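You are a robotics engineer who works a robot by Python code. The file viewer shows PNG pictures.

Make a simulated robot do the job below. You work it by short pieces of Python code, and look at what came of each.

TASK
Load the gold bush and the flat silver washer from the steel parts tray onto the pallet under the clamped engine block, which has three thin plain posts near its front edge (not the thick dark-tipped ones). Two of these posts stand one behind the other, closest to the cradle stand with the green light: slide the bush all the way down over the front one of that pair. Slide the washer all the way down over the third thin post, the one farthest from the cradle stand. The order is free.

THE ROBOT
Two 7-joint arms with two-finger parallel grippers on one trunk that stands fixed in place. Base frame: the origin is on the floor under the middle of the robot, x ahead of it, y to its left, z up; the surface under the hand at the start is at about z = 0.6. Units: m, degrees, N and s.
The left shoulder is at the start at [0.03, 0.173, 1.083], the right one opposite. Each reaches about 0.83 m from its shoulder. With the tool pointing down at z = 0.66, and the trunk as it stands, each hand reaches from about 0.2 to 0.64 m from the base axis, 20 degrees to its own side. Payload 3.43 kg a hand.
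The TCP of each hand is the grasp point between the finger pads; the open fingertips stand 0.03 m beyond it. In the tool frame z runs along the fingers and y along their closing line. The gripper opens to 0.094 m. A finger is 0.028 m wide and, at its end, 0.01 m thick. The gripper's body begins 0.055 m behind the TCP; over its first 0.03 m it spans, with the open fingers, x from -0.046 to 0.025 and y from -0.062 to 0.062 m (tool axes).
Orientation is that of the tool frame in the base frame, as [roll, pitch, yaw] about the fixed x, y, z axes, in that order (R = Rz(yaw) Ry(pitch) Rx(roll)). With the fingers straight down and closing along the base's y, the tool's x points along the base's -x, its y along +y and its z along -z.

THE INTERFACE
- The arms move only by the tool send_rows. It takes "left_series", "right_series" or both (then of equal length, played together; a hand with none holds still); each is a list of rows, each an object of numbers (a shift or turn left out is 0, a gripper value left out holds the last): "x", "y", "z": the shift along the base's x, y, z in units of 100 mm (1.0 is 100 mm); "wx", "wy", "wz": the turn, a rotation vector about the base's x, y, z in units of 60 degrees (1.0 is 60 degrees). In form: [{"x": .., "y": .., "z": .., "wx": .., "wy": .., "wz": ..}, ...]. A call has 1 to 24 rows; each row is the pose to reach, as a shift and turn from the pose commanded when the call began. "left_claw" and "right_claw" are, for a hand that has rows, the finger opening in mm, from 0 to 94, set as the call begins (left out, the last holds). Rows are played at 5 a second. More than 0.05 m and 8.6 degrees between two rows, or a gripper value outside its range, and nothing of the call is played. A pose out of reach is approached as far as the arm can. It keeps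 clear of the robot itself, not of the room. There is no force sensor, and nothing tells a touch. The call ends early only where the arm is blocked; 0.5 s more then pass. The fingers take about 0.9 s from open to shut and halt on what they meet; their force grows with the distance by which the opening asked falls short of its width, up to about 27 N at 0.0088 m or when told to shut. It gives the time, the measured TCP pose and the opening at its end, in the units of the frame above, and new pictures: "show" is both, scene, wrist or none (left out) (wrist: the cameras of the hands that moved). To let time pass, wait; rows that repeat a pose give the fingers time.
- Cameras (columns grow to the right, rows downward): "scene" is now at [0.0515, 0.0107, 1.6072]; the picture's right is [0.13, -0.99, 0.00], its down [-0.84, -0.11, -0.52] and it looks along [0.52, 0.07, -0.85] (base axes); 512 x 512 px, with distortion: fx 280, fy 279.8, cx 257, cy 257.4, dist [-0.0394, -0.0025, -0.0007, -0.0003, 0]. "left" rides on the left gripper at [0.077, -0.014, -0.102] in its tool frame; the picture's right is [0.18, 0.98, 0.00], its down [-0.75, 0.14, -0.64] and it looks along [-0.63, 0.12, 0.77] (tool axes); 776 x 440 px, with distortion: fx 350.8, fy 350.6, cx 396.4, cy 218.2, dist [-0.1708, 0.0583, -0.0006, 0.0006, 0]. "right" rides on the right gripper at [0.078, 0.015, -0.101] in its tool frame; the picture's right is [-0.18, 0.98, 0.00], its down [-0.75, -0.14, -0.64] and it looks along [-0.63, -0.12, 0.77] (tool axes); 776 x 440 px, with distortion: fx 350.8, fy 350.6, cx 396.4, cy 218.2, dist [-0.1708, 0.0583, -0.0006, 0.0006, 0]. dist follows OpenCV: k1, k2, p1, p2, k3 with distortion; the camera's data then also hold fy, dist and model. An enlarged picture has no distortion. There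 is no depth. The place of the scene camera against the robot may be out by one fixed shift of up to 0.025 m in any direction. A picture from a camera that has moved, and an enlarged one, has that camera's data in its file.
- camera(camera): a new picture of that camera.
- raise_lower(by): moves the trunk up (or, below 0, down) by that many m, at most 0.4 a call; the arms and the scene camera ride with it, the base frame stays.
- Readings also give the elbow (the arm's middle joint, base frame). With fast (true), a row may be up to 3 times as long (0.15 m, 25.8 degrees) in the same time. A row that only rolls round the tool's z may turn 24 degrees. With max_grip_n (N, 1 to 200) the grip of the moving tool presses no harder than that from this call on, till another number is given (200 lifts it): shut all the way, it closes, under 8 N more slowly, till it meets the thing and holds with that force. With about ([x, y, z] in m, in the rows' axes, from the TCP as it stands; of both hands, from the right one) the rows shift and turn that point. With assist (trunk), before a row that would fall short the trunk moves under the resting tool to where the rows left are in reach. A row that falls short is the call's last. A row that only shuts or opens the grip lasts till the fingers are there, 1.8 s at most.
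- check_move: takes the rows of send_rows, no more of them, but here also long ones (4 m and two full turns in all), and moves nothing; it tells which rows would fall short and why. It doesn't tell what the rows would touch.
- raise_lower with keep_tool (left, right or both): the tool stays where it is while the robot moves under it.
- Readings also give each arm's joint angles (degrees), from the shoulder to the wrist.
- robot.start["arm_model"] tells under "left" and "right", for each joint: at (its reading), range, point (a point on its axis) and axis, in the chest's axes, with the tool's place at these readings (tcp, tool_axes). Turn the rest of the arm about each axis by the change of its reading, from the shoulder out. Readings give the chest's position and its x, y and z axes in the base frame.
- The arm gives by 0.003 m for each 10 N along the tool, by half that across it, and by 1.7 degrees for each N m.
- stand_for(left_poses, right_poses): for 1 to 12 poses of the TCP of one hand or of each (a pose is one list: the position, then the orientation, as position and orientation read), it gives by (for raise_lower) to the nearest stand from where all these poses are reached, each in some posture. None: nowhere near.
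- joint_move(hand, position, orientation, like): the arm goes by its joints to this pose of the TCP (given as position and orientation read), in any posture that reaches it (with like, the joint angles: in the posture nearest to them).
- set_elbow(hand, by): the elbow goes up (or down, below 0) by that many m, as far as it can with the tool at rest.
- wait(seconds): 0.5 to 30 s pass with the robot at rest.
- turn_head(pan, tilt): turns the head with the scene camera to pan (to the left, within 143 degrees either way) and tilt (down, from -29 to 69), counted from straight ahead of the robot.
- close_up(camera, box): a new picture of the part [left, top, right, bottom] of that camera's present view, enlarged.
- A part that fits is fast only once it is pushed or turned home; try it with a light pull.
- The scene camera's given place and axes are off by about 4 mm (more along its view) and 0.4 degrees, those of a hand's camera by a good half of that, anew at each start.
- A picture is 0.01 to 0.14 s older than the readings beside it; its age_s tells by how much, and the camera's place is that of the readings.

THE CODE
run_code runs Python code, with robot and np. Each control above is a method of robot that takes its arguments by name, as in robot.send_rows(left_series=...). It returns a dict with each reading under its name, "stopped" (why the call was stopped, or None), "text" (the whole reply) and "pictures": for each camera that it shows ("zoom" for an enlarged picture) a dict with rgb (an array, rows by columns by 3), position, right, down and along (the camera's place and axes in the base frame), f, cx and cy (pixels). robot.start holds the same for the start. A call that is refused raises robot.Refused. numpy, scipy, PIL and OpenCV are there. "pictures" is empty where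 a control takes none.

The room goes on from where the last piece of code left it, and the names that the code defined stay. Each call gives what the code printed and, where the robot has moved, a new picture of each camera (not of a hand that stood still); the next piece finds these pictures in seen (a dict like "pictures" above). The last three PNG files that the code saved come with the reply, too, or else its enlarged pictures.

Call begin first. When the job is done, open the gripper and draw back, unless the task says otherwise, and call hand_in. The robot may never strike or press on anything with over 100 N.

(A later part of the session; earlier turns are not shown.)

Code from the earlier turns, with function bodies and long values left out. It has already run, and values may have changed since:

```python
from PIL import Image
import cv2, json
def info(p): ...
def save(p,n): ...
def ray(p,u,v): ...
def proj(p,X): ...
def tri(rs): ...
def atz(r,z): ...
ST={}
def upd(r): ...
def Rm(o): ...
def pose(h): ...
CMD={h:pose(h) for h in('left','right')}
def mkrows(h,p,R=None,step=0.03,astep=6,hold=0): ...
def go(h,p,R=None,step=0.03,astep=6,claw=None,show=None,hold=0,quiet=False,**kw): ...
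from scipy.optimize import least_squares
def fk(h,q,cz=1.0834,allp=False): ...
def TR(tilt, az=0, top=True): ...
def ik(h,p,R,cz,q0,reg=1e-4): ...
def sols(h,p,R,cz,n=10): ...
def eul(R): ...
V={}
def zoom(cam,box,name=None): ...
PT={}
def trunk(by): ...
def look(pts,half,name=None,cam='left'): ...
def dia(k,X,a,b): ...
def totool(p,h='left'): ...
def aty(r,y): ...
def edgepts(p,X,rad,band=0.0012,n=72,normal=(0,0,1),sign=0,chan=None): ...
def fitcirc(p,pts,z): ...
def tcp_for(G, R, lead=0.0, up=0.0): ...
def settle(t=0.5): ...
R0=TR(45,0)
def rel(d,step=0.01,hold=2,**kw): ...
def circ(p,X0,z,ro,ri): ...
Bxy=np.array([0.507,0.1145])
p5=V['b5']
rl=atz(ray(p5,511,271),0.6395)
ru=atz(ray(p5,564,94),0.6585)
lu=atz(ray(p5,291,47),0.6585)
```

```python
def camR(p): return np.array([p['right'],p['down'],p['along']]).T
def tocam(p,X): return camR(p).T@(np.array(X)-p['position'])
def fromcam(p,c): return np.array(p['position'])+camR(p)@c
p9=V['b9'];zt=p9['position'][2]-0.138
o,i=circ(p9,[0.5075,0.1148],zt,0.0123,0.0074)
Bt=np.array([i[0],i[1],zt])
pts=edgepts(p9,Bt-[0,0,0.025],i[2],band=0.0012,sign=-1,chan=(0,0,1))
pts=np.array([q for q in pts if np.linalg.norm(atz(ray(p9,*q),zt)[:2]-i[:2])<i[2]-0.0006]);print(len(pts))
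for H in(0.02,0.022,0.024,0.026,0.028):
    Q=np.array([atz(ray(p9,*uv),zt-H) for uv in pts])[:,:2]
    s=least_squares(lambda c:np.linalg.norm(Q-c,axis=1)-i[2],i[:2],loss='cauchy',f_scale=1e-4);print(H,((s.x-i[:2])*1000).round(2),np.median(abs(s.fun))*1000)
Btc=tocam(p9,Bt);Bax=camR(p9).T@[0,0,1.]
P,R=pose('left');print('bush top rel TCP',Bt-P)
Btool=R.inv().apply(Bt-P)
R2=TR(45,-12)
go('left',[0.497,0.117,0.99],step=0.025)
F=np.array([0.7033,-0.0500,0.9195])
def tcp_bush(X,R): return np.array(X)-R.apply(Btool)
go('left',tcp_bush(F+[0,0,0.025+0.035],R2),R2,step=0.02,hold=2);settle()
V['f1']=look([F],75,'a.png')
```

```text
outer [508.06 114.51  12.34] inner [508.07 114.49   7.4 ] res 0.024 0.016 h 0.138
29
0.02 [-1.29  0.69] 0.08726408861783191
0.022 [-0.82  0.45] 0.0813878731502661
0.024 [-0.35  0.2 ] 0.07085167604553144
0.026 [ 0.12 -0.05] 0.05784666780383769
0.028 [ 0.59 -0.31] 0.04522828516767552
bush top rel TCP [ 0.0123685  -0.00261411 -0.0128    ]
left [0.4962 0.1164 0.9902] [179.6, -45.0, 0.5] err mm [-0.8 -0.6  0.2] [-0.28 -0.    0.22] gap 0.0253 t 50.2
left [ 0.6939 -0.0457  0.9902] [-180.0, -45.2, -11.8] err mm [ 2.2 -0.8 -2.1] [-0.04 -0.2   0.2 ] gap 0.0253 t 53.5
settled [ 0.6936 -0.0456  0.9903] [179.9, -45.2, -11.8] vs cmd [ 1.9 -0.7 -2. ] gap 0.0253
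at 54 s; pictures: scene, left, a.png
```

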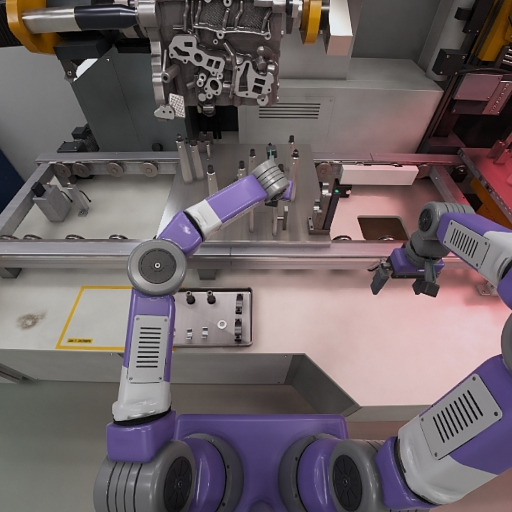

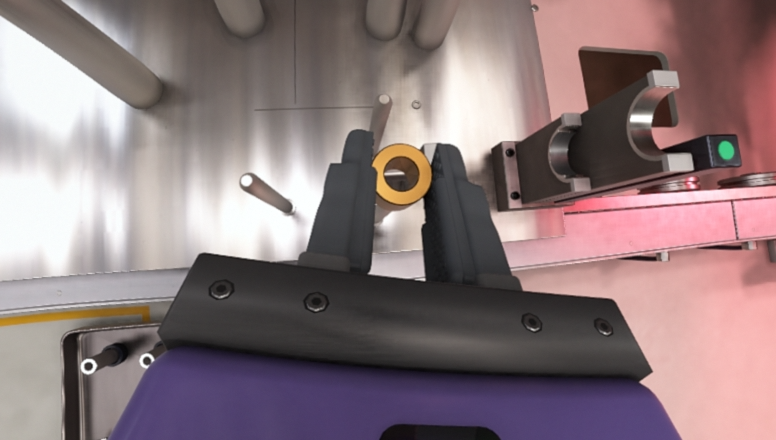

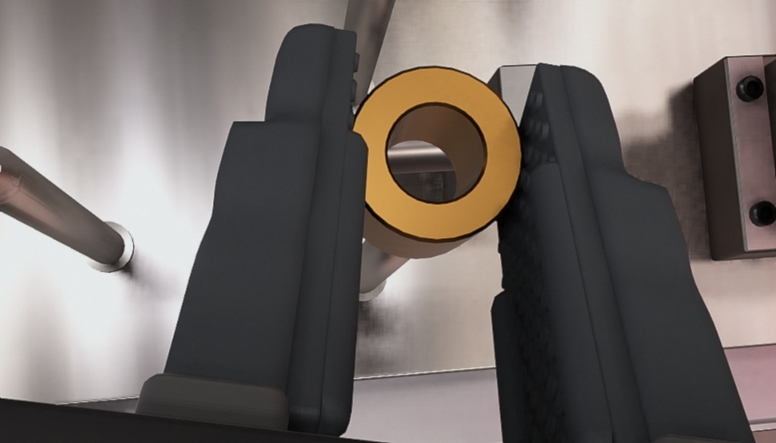

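```python
from PIL import ImageDraw
def overlay(p,circles,name,pts=()):
    im=Image.fromarray(np.asarray(p['rgb']).astype(np.uint8));d=ImageDraw.Draw(im)
    for X,rad,col in circles:
        for a in np.linspace(0,2*np.pi,28,endpoint=False):
            u=proj(p,np.array(X)+rad*np.array([np.cos(a),np.sin(a),0]));d.ellipse([u[0]-.8,u[1]-.8,u[0]+.8,u[1]+.8],fill=col)
    im.save(name)
rel([-0.002,-0.0005,-0.020],step=0.007);settle()
V['f2']=look([F],75);V['f2w']=zoom('left',[200,60,480,220])
for k,n in(('f2','a.png'),('f2w','b.png')):
    p=V[k];bt=fromcam(p,Btc);bb=bt-camR(p)@Bax*0.0255
    overlay(p,[(bt,0.0074,'red'),(bb,0.0074,'blue')]+[(PT[t],0.003,'lime') for t in('Ftip','Btip')]+[([0.718,0.0277,0.9195],0.003,'lime')],n)
    print(bt.round(4),bb.round(4))
```

```text
left [ 0.6903 -0.0461  0.9712] [-180.0, -45.2, -11.8] err mm [ 0.6 -0.7 -1.1] [-0.04 -0.2   0.2 ] gap 0.0253 t 55.1
settled [ 0.6904 -0.0463  0.9713] [179.9, -45.2, -11.8] vs cmd [ 0.7 -0.9 -1. ] gap 0.0253
[ 0.7026 -0.0509  0.9604] [ 0.7027 -0.0508  0.9349]
[ 0.7026 -0.0509  0.9604] [ 0.7027 -0.0508  0.9349]
at 56 s; pictures: scene, left, a.png, b.png
```

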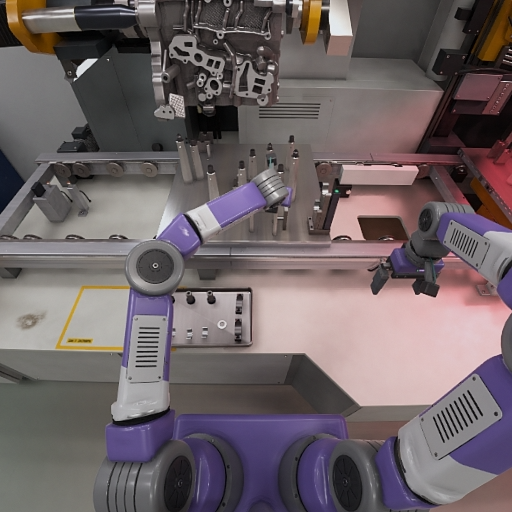

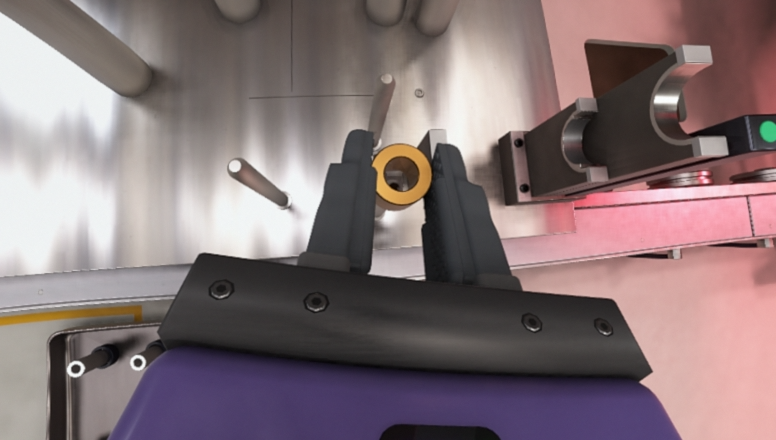

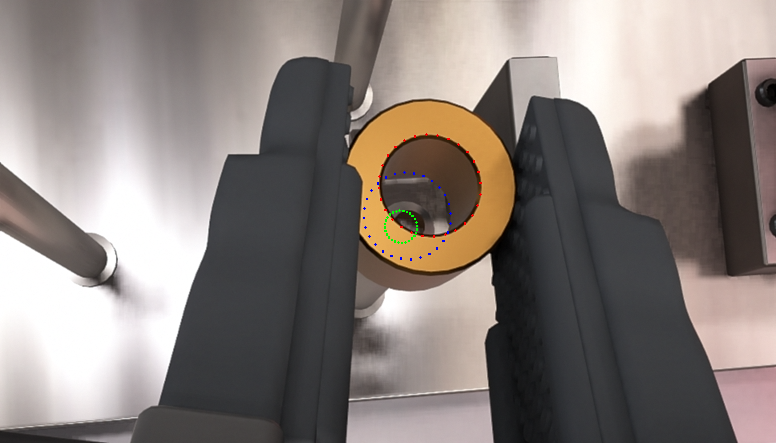

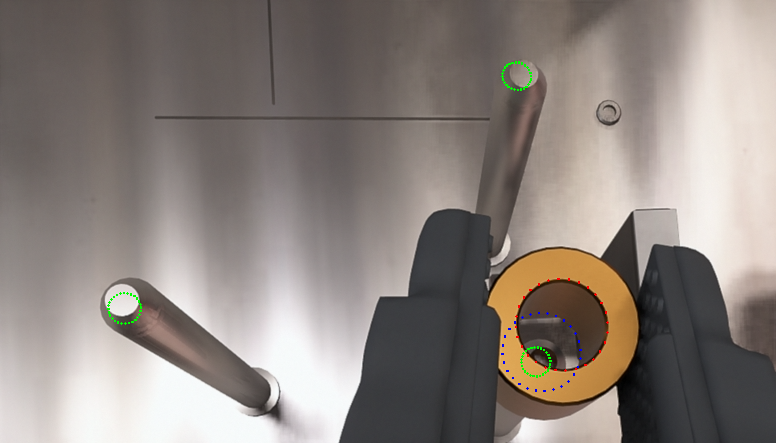

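```python
def bushview(k,name):
    f=robot.camera(camera='left')['pictures']['left']
    bt=fromcam(f,Btc)
    p=look([bt-[0,0,0.012]],38);V[k]=p
    bt=fromcam(p,Btc);bb=bt-camR(p)@Bax*0.0255
    overlay(p,[(bt,0.0074,'red'),(bb,0.0074,'blue'),([bb[0],bb[1],0.9195],0.003,'lime')],name)
    print('top',bt.round(4),'bottom',bb.round(4));return bb
rel([0.0011,-0.0013,-0.012],step=0.005);settle()
bb=bushview('f3','a.png')
```

```text
left [ 0.69   -0.049   0.9609] [179.9, -45.2, -11.8] err mm [-0.8 -2.3  0.6] [-0.11 -0.18  0.13] gap 0.0253 t 56.7
settled [ 0.69   -0.049   0.9611] [179.9, -45.2, -11.8] vs cmd [-0.8 -2.3  0.8] gap 0.0253
top [ 0.7025 -0.0519  0.9489] bottom [ 0.7026 -0.0518  0.9234]
at 57 s; pictures: scene, left, a.png
```

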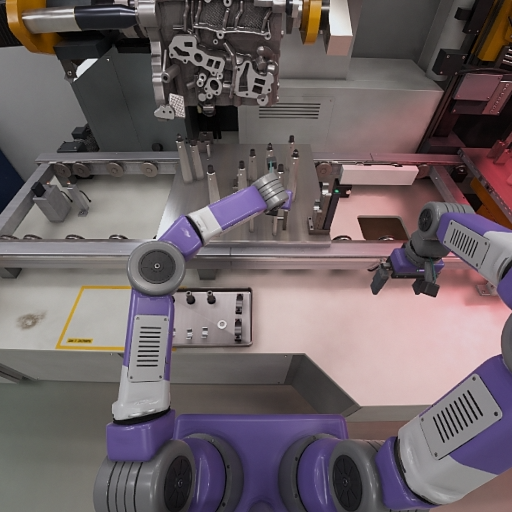

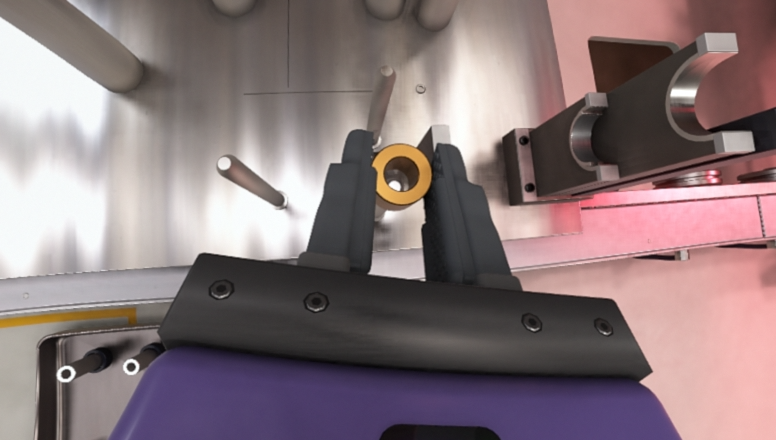

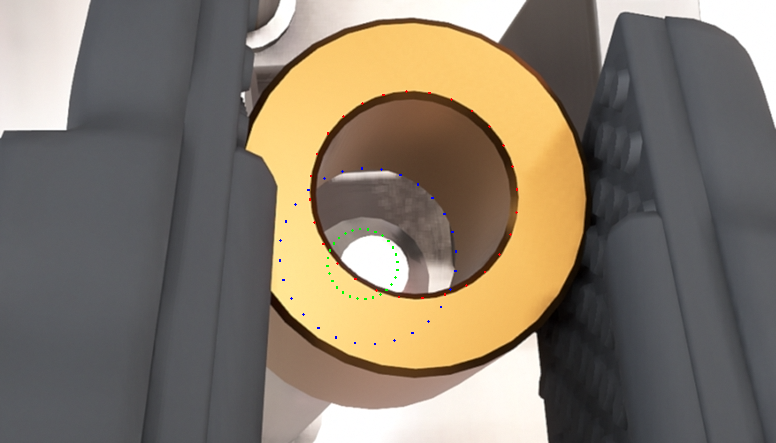

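```python
rel([-0.0004,-0.0005,-0.014],step=0.003);settle()
bb=bushview('f4','a.png')
```

```text
left [ 0.69   -0.0476  0.946 ] [179.9, -45.2, -11.8] err mm [-0.4 -0.4 -0.3] [-0.11 -0.18  0.13] gap 0.0253 t 58.7
settled [ 0.69   -0.0476  0.9462] [179.9, -45.2, -11.8] vs cmd [-0.4 -0.4 -0.1] gap 0.0253
top [ 0.7043 -0.0523  0.9348] bottom [ 0.7044 -0.0522  0.9093]
at 59 s; pictures: scene, left, a.png
```

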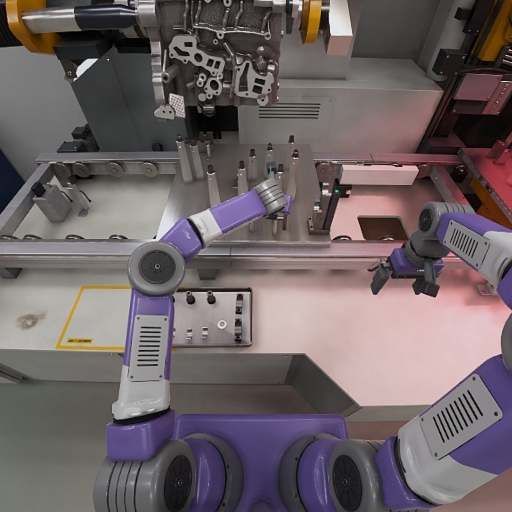

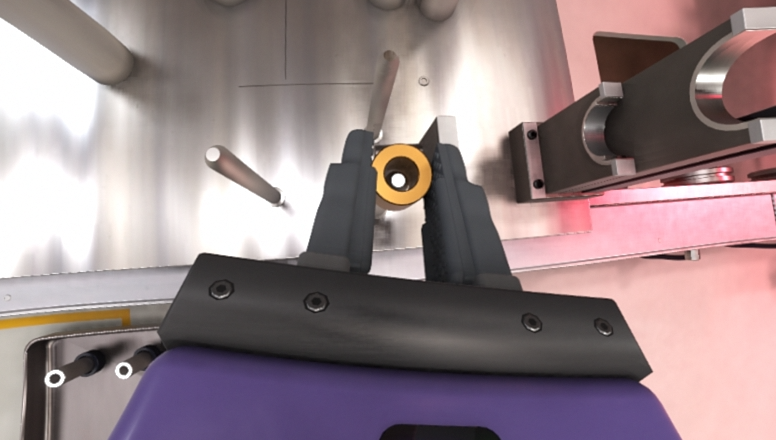

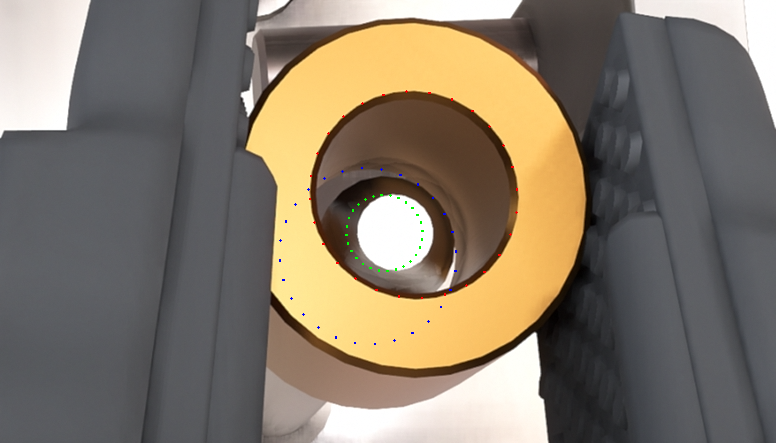

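```python
rel([0,-0.0006,-0.017],step=0.004);settle()
bb=bushview('f5','a.png')
rel([0,0,-0.018],step=0.004);settle()
bb=bushview('f6','b.png');z=zoom('left',[300,70,520,230],'c.png')
```

```text
left [ 0.6907 -0.048   0.9281] [179.9, -45.2, -11.8] err mm [ 0.3 -0.2 -1.2] [-0.11 -0.18  0.13] gap 0.0253 t 60.7
settled [ 0.6907 -0.048   0.928 ] [179.9, -45.2, -11.8] vs cmd [ 0.3 -0.2 -1.3] gap 0.0253
top [ 0.7051 -0.0514  0.9154] bottom [ 0.7053 -0.0513  0.8899]
left [ 0.6921 -0.0486  0.912 ] [-180.0, -45.2, -11.8] err mm [ 1.7 -0.8  0.7] [-0.04 -0.2   0.2 ] gap 0.0253 t 62.7
settled [ 0.692  -0.0488  0.9119] [179.9, -45.2, -11.8] vs cmd [ 1.6 -1.   0.6] gap 0.0253
top [ 0.7051 -0.0532  0.9001] bottom [ 0.7052 -0.0531  0.8746]
at 63 s; pictures: scene, left, a.png, b.png, c.png
```

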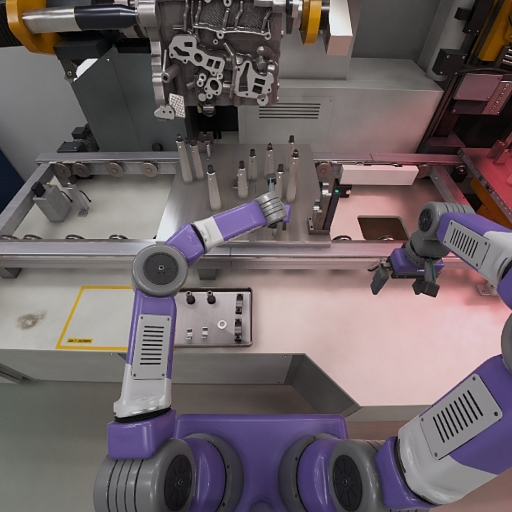

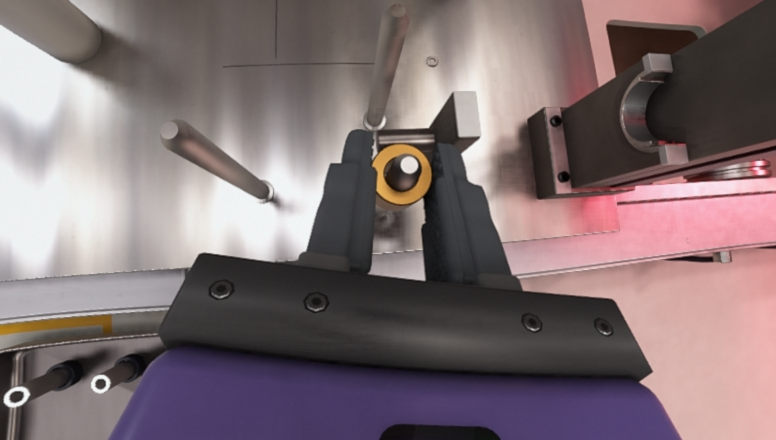

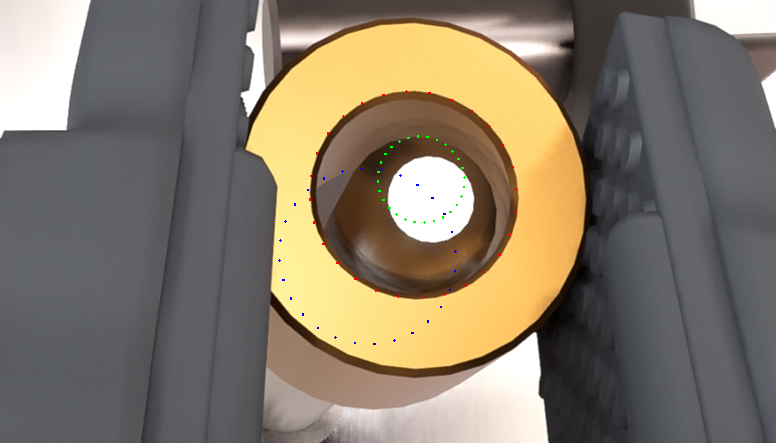

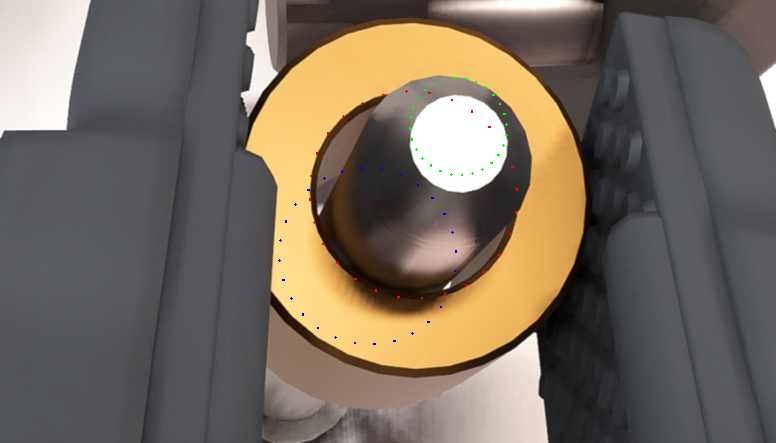

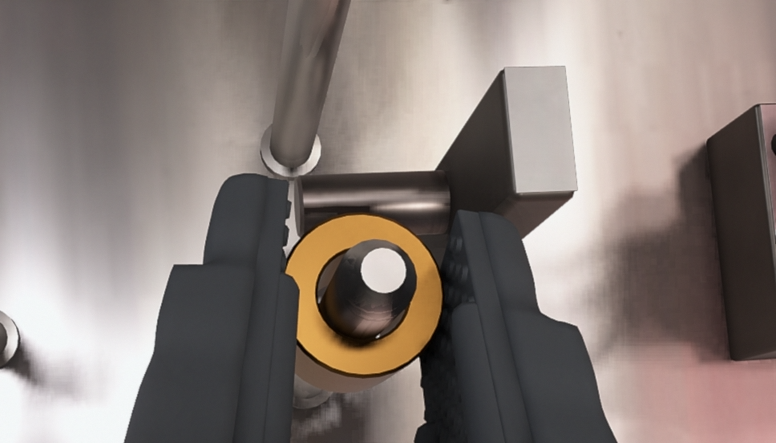

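```python
rel([-0.0009,-0.0002,-0.032],step=0.005);settle()
bb=bushview('f7','a.png')
rel([0,0,-0.032],step=0.005);settle()
bb=bushview('f8','b.png');print(ST['left_joint angles'],ST['chest position'])
```

```text
left [ 0.6906 -0.0476  0.8801] [179.9, -45.2, -11.8] err mm [1.1 0.4 0.8] [-0.11 -0.18  0.13] gap 0.0253 t 65.2
settled [ 0.6907 -0.0477  0.8803] [179.9, -45.2, -11.8] vs cmd [1.2 0.3 1. ] gap 0.0253
top [ 0.7043 -0.0532  0.8681] bottom [ 0.7044 -0.0531  0.8426]
left [ 0.6902 -0.0477  0.848 ] [179.9, -45.2, -11.8] err mm [0.7 0.3 0.7] [-0.11 -0.18  0.13] gap 0.0253 t 67.7
settled [ 0.6903 -0.0477  0.8482] [179.9, -45.2, -11.8] vs cmd [0.8 0.3 0.9] gap 0.0253
top [ 0.7051 -0.0517  0.8344] bottom [ 0.7053 -0.0515  0.8089]
[3.6, 72.3, 45.8, 68.4, 73.3, -45.4, 62.1] [0.0008, 0.0009, 0.9834]
at 68 s; pictures: scene, left, a.png, b.png
```

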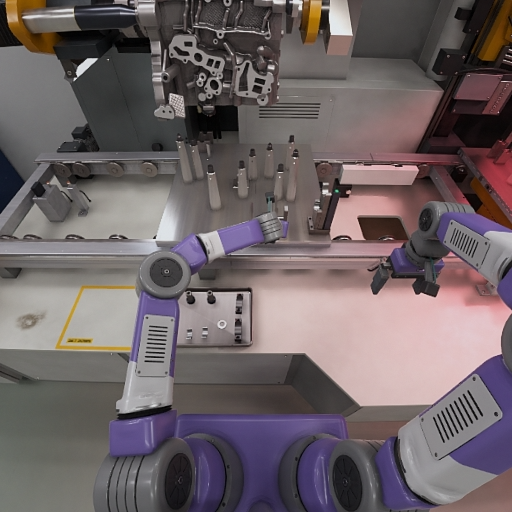

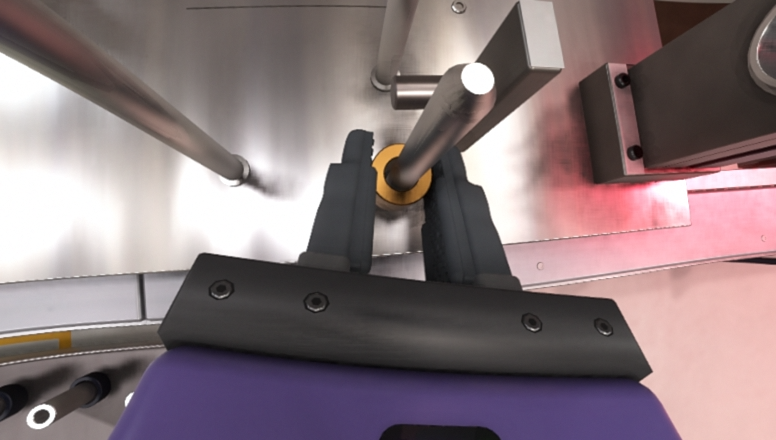

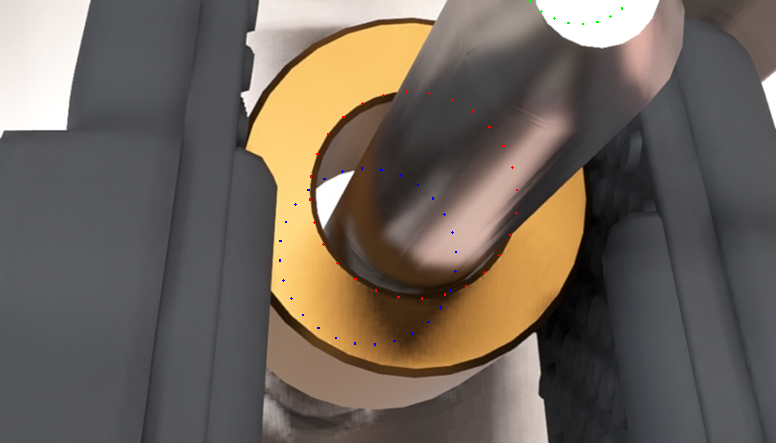

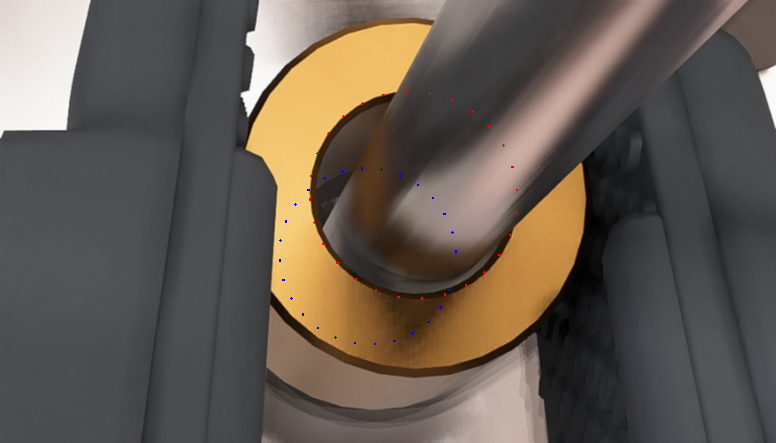

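```python
def tipblob(box=(440,20,560,120)):
    p=zoom('left',box);g=np.asarray(p['rgb']).min(2)
    n,l,s,c=cv2.connectedComponentsWithStats((g>235).astype(np.uint8))
    out=[(s[j,4],c[j].round(1)) for j in range(1,n) if s[j,4]>1500]
    return p,out
p,o=tipblob();print(o,p['f'])
for dz in(0.004,0.003,0.002):
    rel([-0.0001,-0.0001,-dz],step=0.003);p,o=tipblob();print(CMD['left'][0][2],o)
save(p,'b.png')
bb=bushview('f9','a.png')
```

```text
[(np.int32(18766), array([263.9, 245.9])), (np.int32(2080), array([424.1, 423.7]))] 1331.7
left [ 0.69   -0.0483  0.8428] [179.9, -45.2, -11.8] err mm [ 0.6 -0.2 -0.5] [-0.11 -0.18  0.13] gap 0.0253 t 69.1
0.8432882513046812 [(np.int32(14539), array([319. , 208.1])), (np.int32(3292), array([427.4, 418.7]))]
left [ 0.6917 -0.048   0.8406] [179.9, -45.2, -11.8] err mm [2.4 0.2 0.3] [-0.11 -0.18  0.13] gap 0.0253 t 70.0
0.8402882513046812 [(np.int32(14347), array([344. , 175.3])), (np.int32(1530), array([ 58.8, 295.3])), (np.int32(3859), array([431.1, 416.8]))]
left [ 0.6883 -0.0478  0.837 ] [179.9, -45.0, -11.7] err mm [-0.9  0.5 -1.3] [-0.07  0.01  0.23] gap 0.0253 t 70.7
0.8382882513046812 [(np.int32(7327), array([365.3, 143.7])), (np.int32(1581), array([ 56.2, 273.2])), (np.int32(5794), array([431.1, 410.8]))]
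top [ 0.7028 -0.0521  0.8269] bottom [ 0.7029 -0.052   0.8014]
at 71 s; pictures: scene, left, b.png, a.png
```

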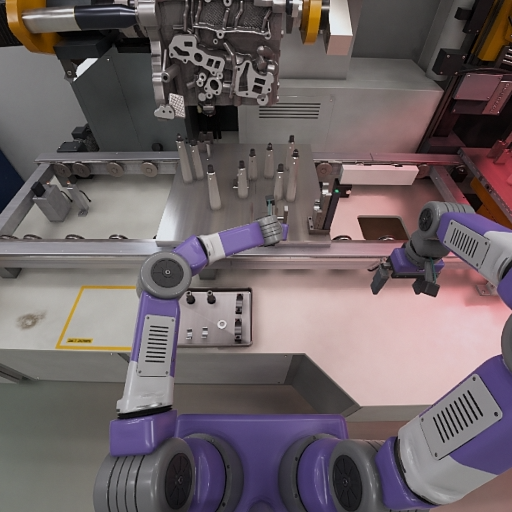

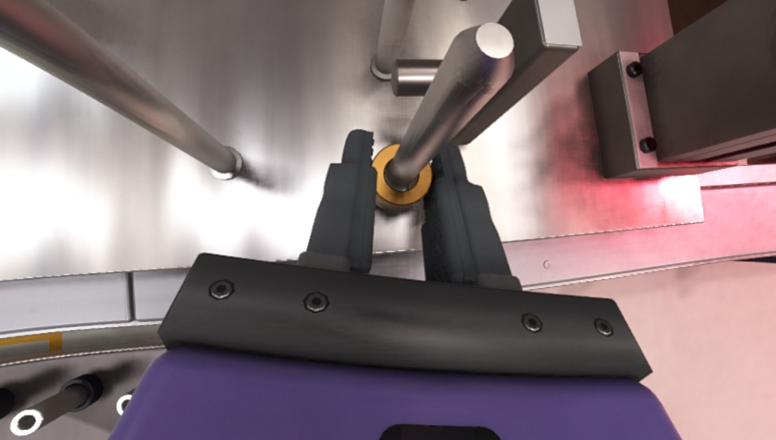

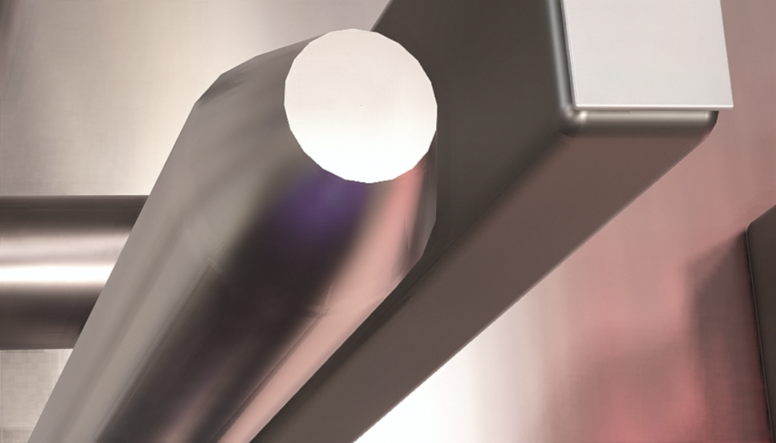

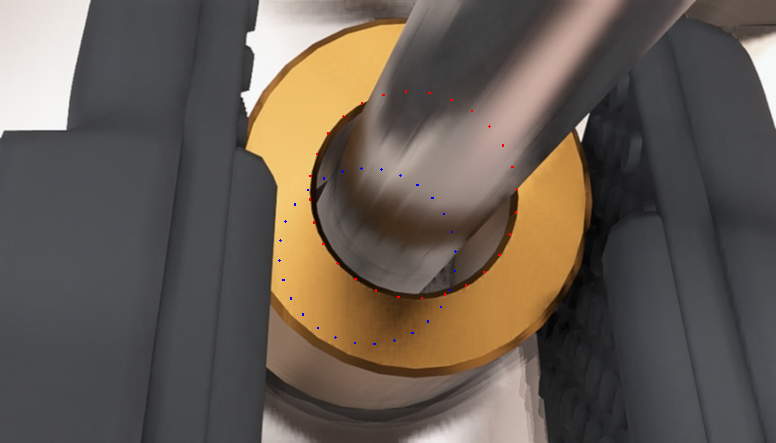

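```python
r=go('left',CMD['left'][0],claw=33,hold=4);settle()
z=zoom('left',[330,110,480,230],'a.png')
hd=np.array([np.cos(np.radians(-12)),np.sin(np.radians(-12)),0])
rel(-hd*0.04+[0,0,0.008],step=0.008)
rel(-hd*0.03+[0,0,0.04],step=0.015);settle()
V['f10']=look([[0.704,-0.052,0.81]],45,'b.png')
```

```text
left [ 0.6883 -0.0477  0.8371] [179.9, -45.0, -11.7] err mm [-0.9  0.6 -1.2] [-0.07  0.01  0.23] gap 0.0336 t 72.3
settled [ 0.6883 -0.0477  0.8371] [179.9, -45.0, -11.7] vs cmd [-0.9  0.6 -1.2] gap 0.0336
left [ 0.6502 -0.04    0.8451] [179.9, -45.0, -11.7] err mm [ 0.1 -0.  -1.2] [-0.07  0.01  0.23] gap 0.0336 t 74.5
left [ 0.621  -0.0343  0.885 ] [179.9, -45.0, -11.7] err mm [ 0.2 -0.6 -1.3] [-0.07  0.01  0.23] gap 0.0336 t 75.8
settled [ 0.6211 -0.0344  0.8849] [179.9, -45.0, -11.7] vs cmd [ 0.3 -0.7 -1.4] gap 0.0336
at 76 s; pictures: scene, left, a.png, b.png
```

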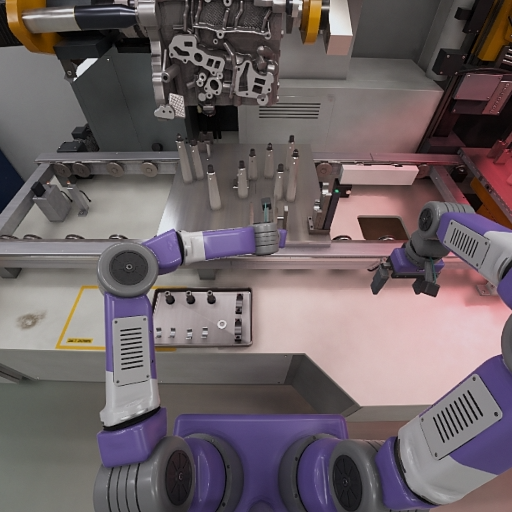

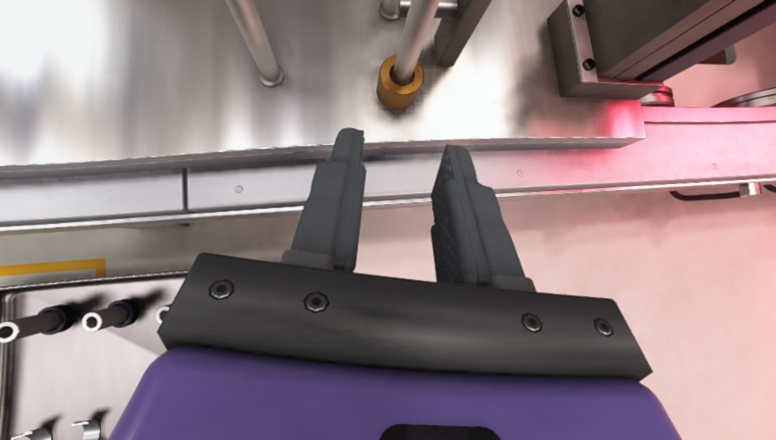

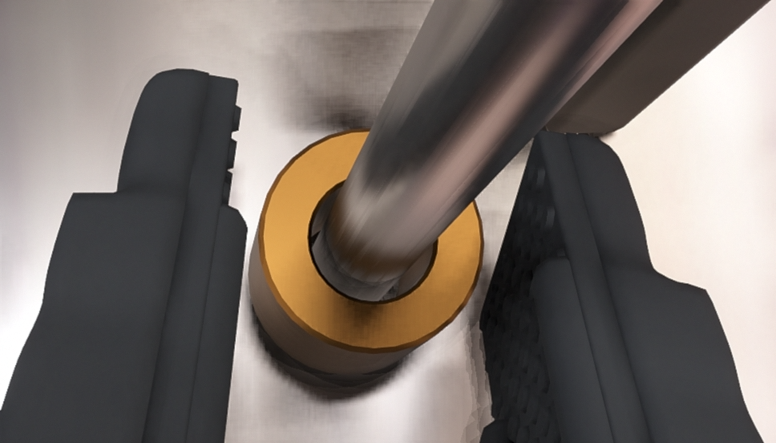

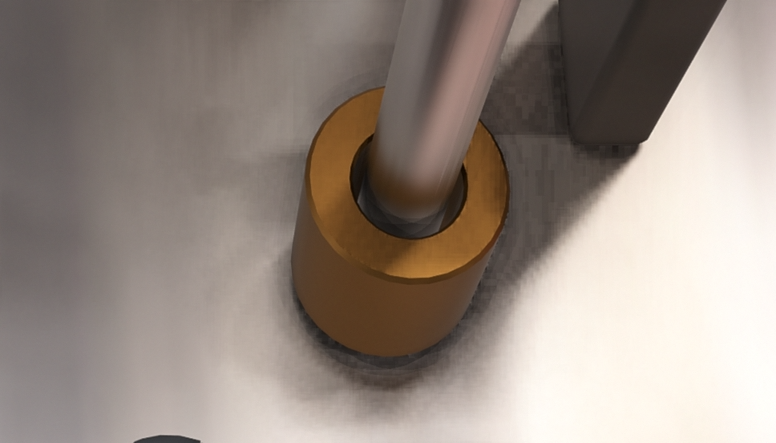

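```python
Wxy=np.array([0.4575,0.1276])
go('left',[0.48,0.10,0.885],R0,step=0.025,claw=44)
go('left',tcp_for([Wxy[0],Wxy[1]+0.0015,0.602],R0,0,0.06),R0,step=0.02,hold=2);settle()
V['w1']=look([[*Wxy,0.605]],75,'a.png');circ(V['w1'],Wxy,0.605,0.0158,0.0089)
print(ST['left_joint angles'])
```

```text
left [0.479  0.1005 0.8841] [179.7, -45.2, 0.3] err mm [-1.   0.5 -0.9] [-0.21 -0.2   0.09] gap 0.0444 t 78.4
left [0.4462 0.1292 0.6936] [179.8, -45.1, 0.3] err mm [0.4 0.1 0.8] [-0.14 -0.1   0.16] gap 0.0444 t 80.9
settled [0.4462 0.129  0.6938] [179.8, -45.1, 0.3] vs cmd [ 0.4 -0.1  1. ] gap 0.0444
outer [457.02 127.41  15.94] inner [457.   127.4    8.95] res 0.033 0.025 h 0.2152
[35.6, 65.8, 33.5, 133.6, 19.8, -68.6, 121.0]
at 81 s; pictures: scene, left, a.png
```

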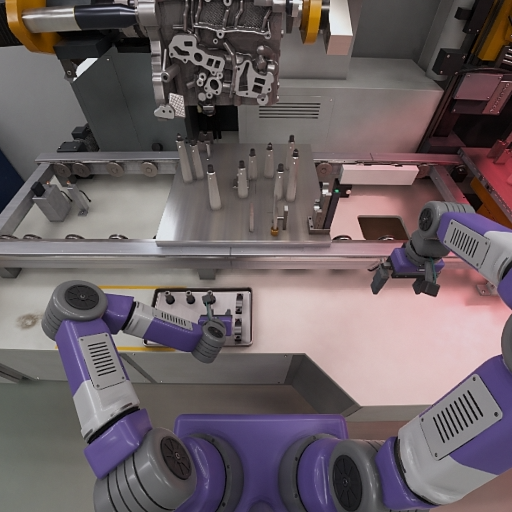

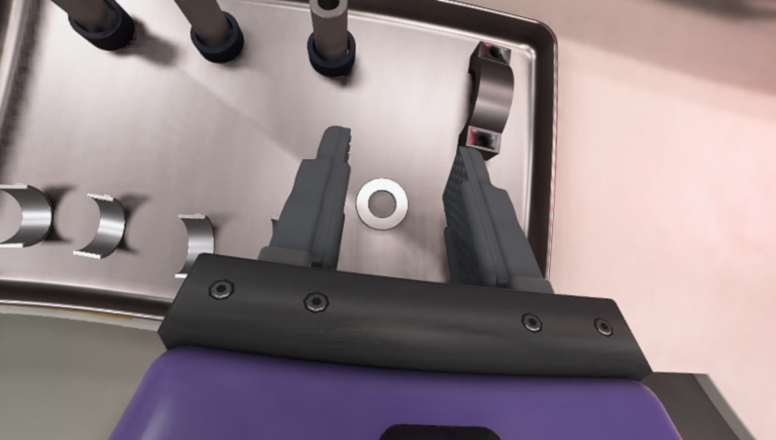

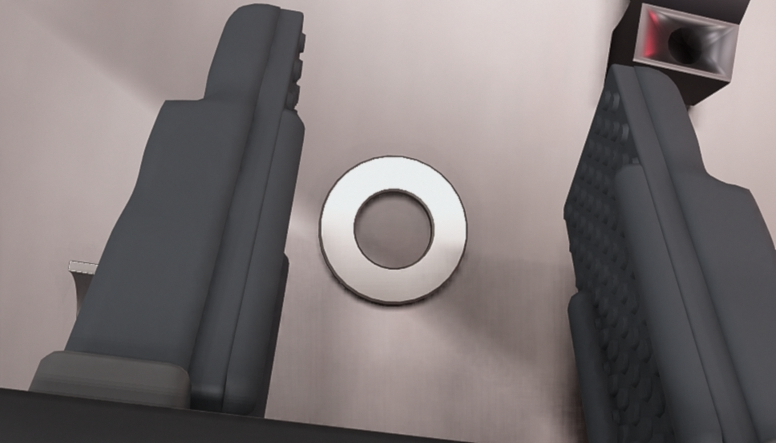

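```python
RW=0.0159
def wash(name=None,z=0.605,X0=None,half=75):
    X0=Wxy if X0 is None else X0
    p=look([[X0[0],X0[1],z]],half,name)
    X=np.array([X0[0],X0[1],z])
    for band in(0.004,0.002,0.001):
        o,eo=fitcirc(p,edgepts(p,X,RW,band=band,sign=-1),z);X[:2]=o[:2]
    C=np.array(p['position']);Xw=C+(X-C)*RW/o[2]
    print('washer',X.round(4),'rel cam mm',((Xw-C)*1000).round(2),'res',round(eo*1000,3),'cmd z',CMD['left'][0][2].round(4))
    return p,Xw
rel([0,0,-0.030],step=0.008);settle();p,Xw=wash()
rel([0,0,-0.019],step=0.006);settle();V['w2'],Xw=wash('a.png')
```

```text
left [0.4459 0.1297 0.6625] [179.8, -45.1, 0.3] err mm [ 0.1  0.6 -0.3] [-0.14 -0.1   0.16] gap 0.0444 t 82.7
settled [0.4458 0.1294 0.6624] [179.8, -45.1, 0.3] vs cmd [-0.   0.3 -0.4] gap 0.0444
washer [0.4569 0.1274 0.605 ] rel cam mm [  29.07  -17.78 -183.2 ] res 0.031 cmd z 0.6628
left [0.4453 0.1289 0.6414] [179.8, -45.1, 0.3] err mm [-0.5 -0.2 -2.4] [-0.14 -0.1   0.16] gap 0.0444 t 84.5
settled [0.4454 0.129  0.6416] [179.8, -45.1, 0.3] vs cmd [-0.4 -0.1 -2.2] gap 0.0444
washer [0.4582 0.1268 0.605 ] rel cam mm [  29.72  -17.11 -162.93] res 0.034 cmd z 0.6438
at 85 s; pictures: scene, left, a.png
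```

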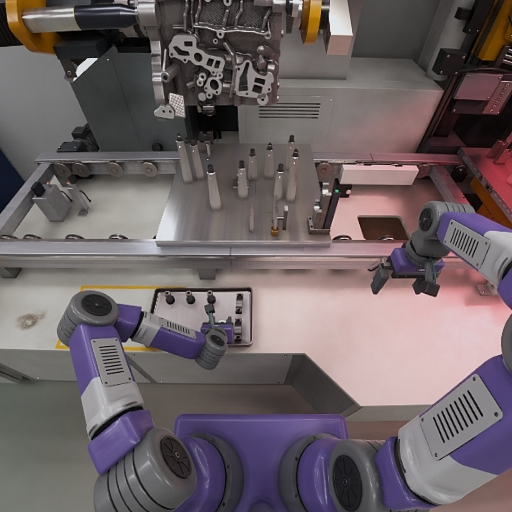

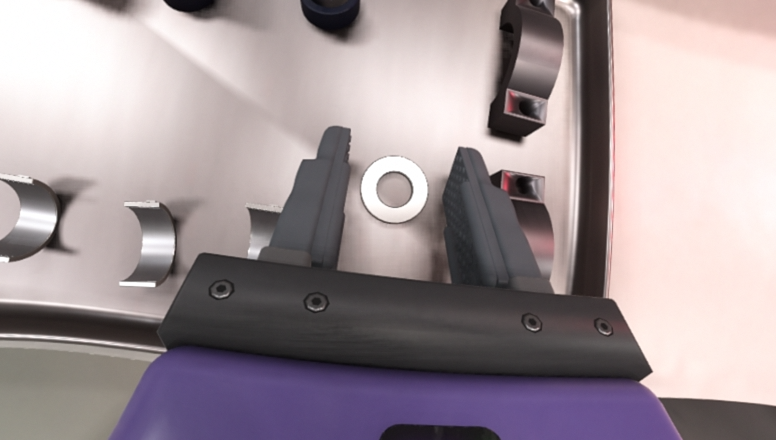

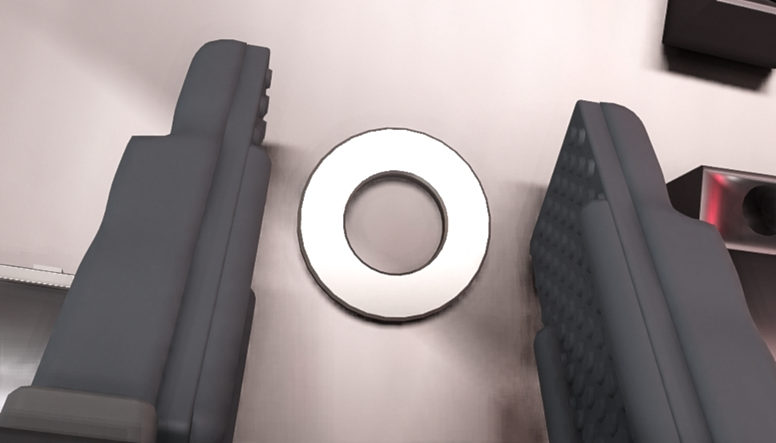

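```python
p=V['w2'];C=np.array(p['position'])
for uv,h in(((530,251),0.157),((580,101),0.138),((269,48),0.138)): print(uv,((atz(ray(p,*uv),C[2]-h)-C)*1000).round(1))
for dz in(0.004,0.002,0.0015):
    rel([0,0,-dz],step=0.002,hold=3);p,Xw=wash('a.png')
```

```text
(530, 251) [  27.4  -39.2 -157. ]
(580, 101) [  47.3  -39.2 -138. ]
(269, 48) [  47.1    6.7 -138. ]
left [0.4459 0.1291 0.6385] [179.8, -45.1, 0.3] err mm [ 0.1  0.  -1.3] [-0.14 -0.1   0.16] gap 0.0444 t 86.3
washer [0.4587 0.1271 0.605 ] rel cam mm [  30.15  -17.37 -159.09] res 0.023 cmd z 0.6398
left [0.4455 0.1288 0.6354] [179.8, -45.1, 0.3] err mm [-0.3 -0.3 -2.4] [-0.14 -0.1   0.16] gap 0.0444 t 87.4
washer [0.4567 0.1266 0.605 ] rel cam mm [  29.96  -17.17 -157.11] res 0.026 cmd z 0.6378
left [0.4463 0.1288 0.6355] [179.9, -45.1, 0.3] err mm [ 0.5 -0.3 -0.8] [-0.07 -0.1   0.23] gap 0.0445 t 88.3
washer [0.4573 0.1271 0.605 ] rel cam mm [  30.06  -17.18 -156.06] res 0.023 cmd z 0.6363
at 88 s; pictures: scene, left, a.png
```

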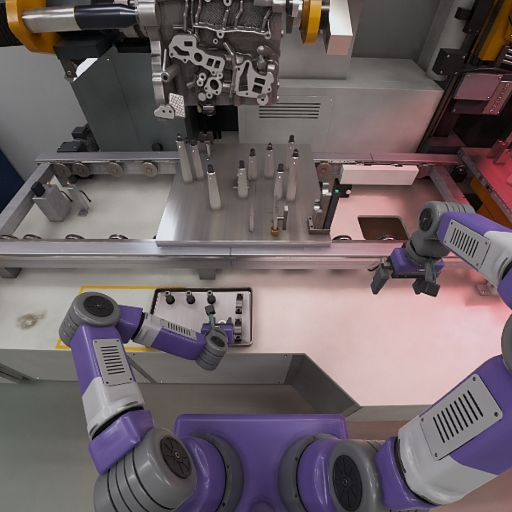

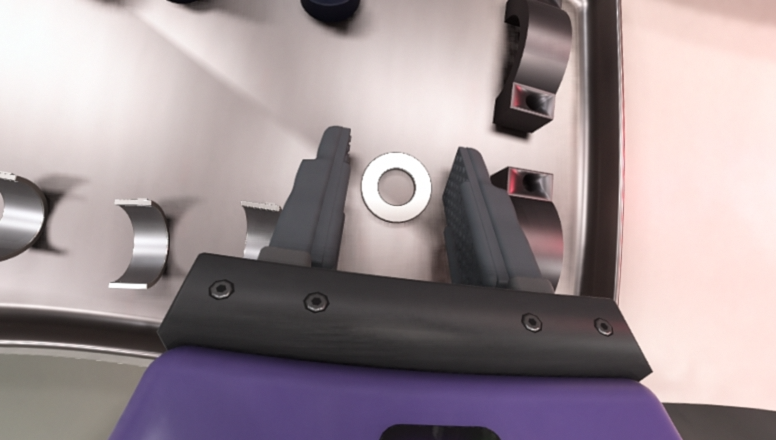

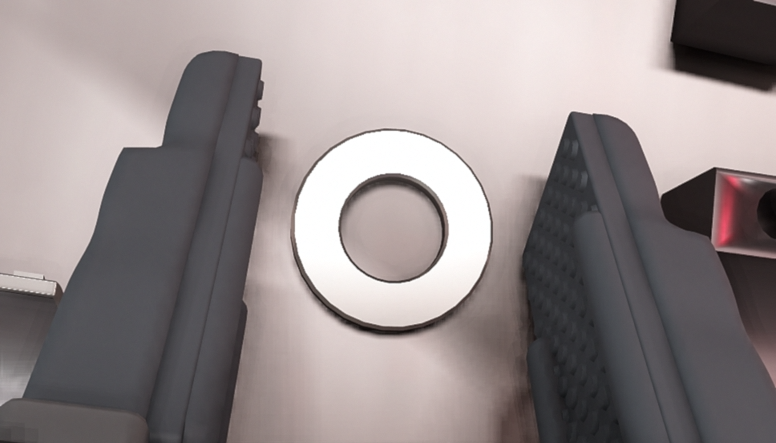

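```python
rel([0.0005,-0.0003,0.003],step=0.003,hold=2)
rel([0.002,-0.0006,0],step=0.003,hold=3);p,Xw=wash()
for dz in(0.002,0.001,0.001):
    rel([0,0,-dz],step=0.002,hold=3);p,Xw=wash('a.png')
```

```text
left [0.4462 0.1275 0.6382] [179.8, -45.1, 0.3] err mm [-0.1 -1.3 -1.1] [-0.14 -0.1   0.16] gap 0.0444 t 89.2
left [0.4495 0.1274 0.6389] [179.8, -45.1, 0.3] err mm [ 1.2 -0.8 -0.4] [-0.14 -0.1   0.16] gap 0.0444 t 90.1
washer [0.4579 0.1273 0.605 ] rel cam mm [  27.26  -16.31 -159.51] res 0.028 cmd z 0.6393
left [0.4487 0.128  0.6377] [179.8, -45.1, 0.3] err mm [ 0.4 -0.2  0.4] [-0.14 -0.1   0.16] gap 0.0444 t 91.2
washer [0.4584 0.1267 0.605 ] rel cam mm [  27.03  -16.49 -158.06] res 0.023 cmd z 0.6373
left [0.449  0.1269 0.6353] [179.8, -45.1, 0.3] err mm [ 0.7 -1.3 -1. ] [-0.14 -0.1   0.16] gap 0.0444 t 92.1
washer [0.458  0.1267 0.605 ] rel cam mm [  26.8   -16.4  -157.01] res 0.033 cmd z 0.6363
left [0.4501 0.1283 0.6347] [179.9, -45.2, 0.2] err mm [ 1.8  0.1 -0.6] [-0.07 -0.2   0.13] gap 0.0444 t 93.0
washer [0.4592 0.1264 0.605 ] rel cam mm [  26.17  -16.46 -155.99] res 0.036 cmd z 0.6353
at 93 s; pictures: scene, left, a.png
```

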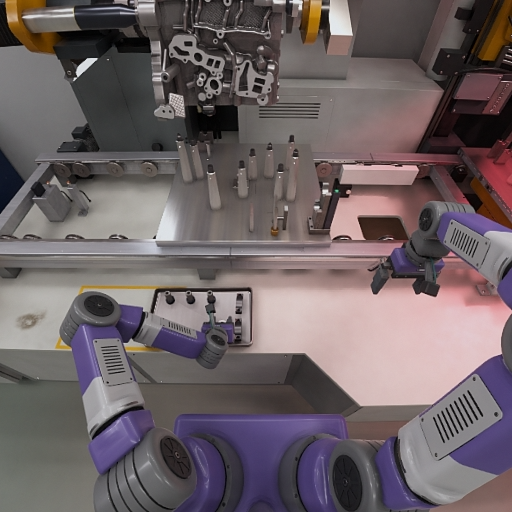

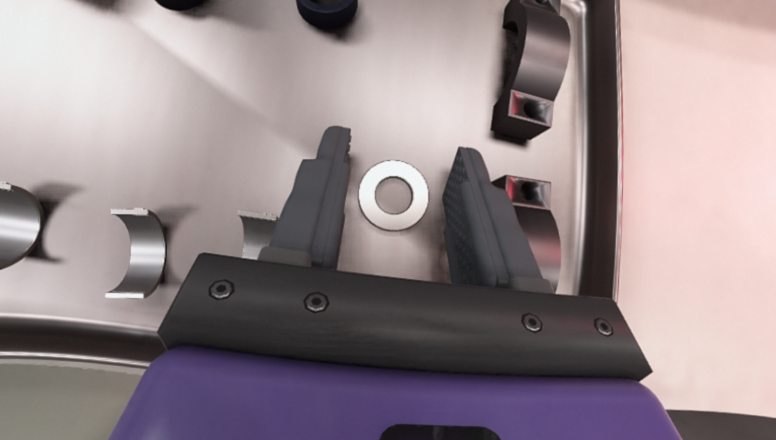

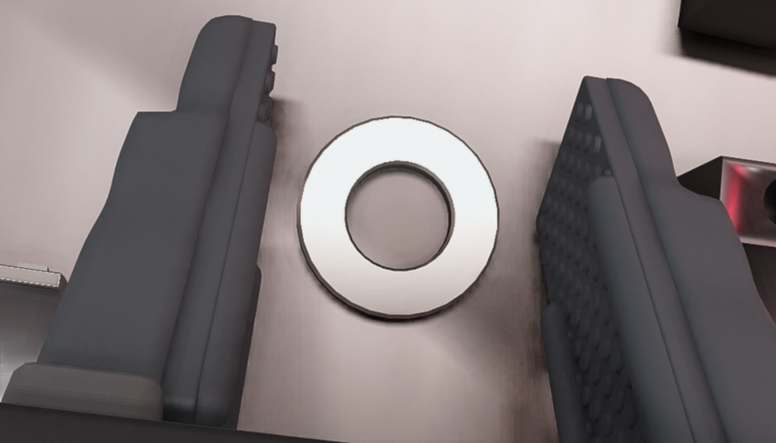

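```python
rel([-0.0007,0,-0.001],step=0.002,hold=3);p,Xw=wash()
rel([0,0,-0.001],step=0.002,hold=3);p,Xw=wash('a.png')
```

```text
left [0.4488 0.1277 0.6351] [-179.9, -45.5, -0.1] err mm [ 1.2 -0.5  0.8] [ 0.07 -0.5  -0.03] gap 0.0444 t 93.9
washer [0.4572 0.1267 0.605 ] rel cam mm [  28.1   -16.66 -155.93] res 0.031 cmd z 0.6343
left [0.449  0.1273 0.6351] [-179.9, -45.5, 0.0] err mm [ 1.4 -0.9  1.8] [ 0.07 -0.5   0.07] gap 0.0444 t 94.8
washer [0.4573 0.1267 0.605 ] rel cam mm [  27.92  -16.23 -155.77] res 0.019 cmd z 0.6333
at 95 s; pictures: scene, a.png
```

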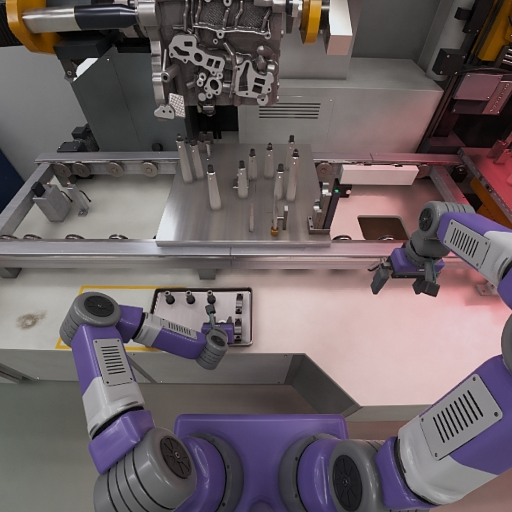

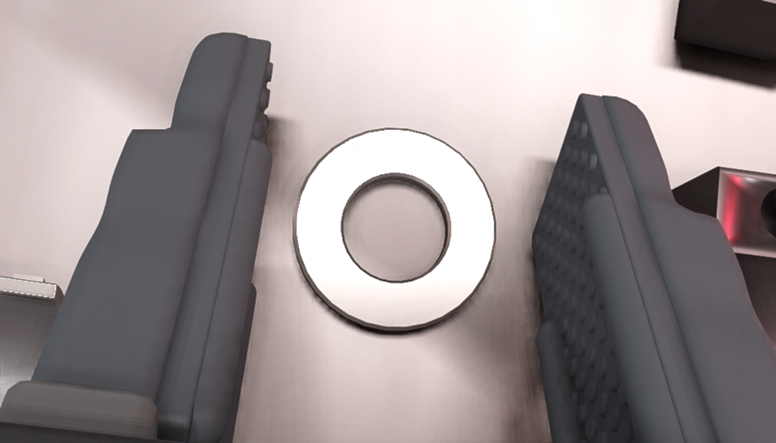

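```python
rel([0,0,0.0015],step=0.002,hold=3);p,Xw=wash()
r=go('left',CMD['left'][0],claw=0,hold=8,max_grip_n=15);settle()
p,Xw=wash('a.png');V['w3']=p;Pw,Rw=pose('left')
rel([0,0,0.012],step=0.003,hold=3);settle()
p,Xw=wash('b.png',z=0.617);V['w4']=p
```

```text
left [0.4486 0.1273 0.6351] [179.9, -45.5, 0.0] err mm [ 1.  -0.9  0.3] [-0.07 -0.5  -0.07] gap 0.0444 t 95.7
washer [0.4585 0.1264 0.605 ] rel cam mm [  28.02  -16.33 -155.98] res 0.025 cmd z 0.6348
left [0.4474 0.1288 0.6357] [179.9, -45.3, -0.1] err mm [-0.2  0.6  0.9] [-0.07 -0.3  -0.17] gap 0.0323 t 98.7
settled [0.4474 0.1288 0.6357] [179.9, -45.3, -0.1] vs cmd [-0.2  0.6  0.9] gap 0.0323
washer [0.4582 0.1259 0.605 ] rel cam mm [  28.32  -16.24 -155.97] res 0.026 cmd z 0.6348
left [0.4484 0.1292 0.6467] [179.9, -45.2, 0.1] err mm [ 0.8  1.  -0.1] [-0.07 -0.2   0.03] gap 0.0323 t 100.9
settled [0.4483 0.1291 0.6466] [179.9, -45.2, 0.1] vs cmd [ 0.7  0.9 -0.2] gap 0.0323
washer [0.4586 0.1269 0.617 ] rel cam mm [  28.07  -15.98 -156.  ] res 0.031 cmd z 0.6468
at 101 s; pictures: scene, left, a.png, b.png
```

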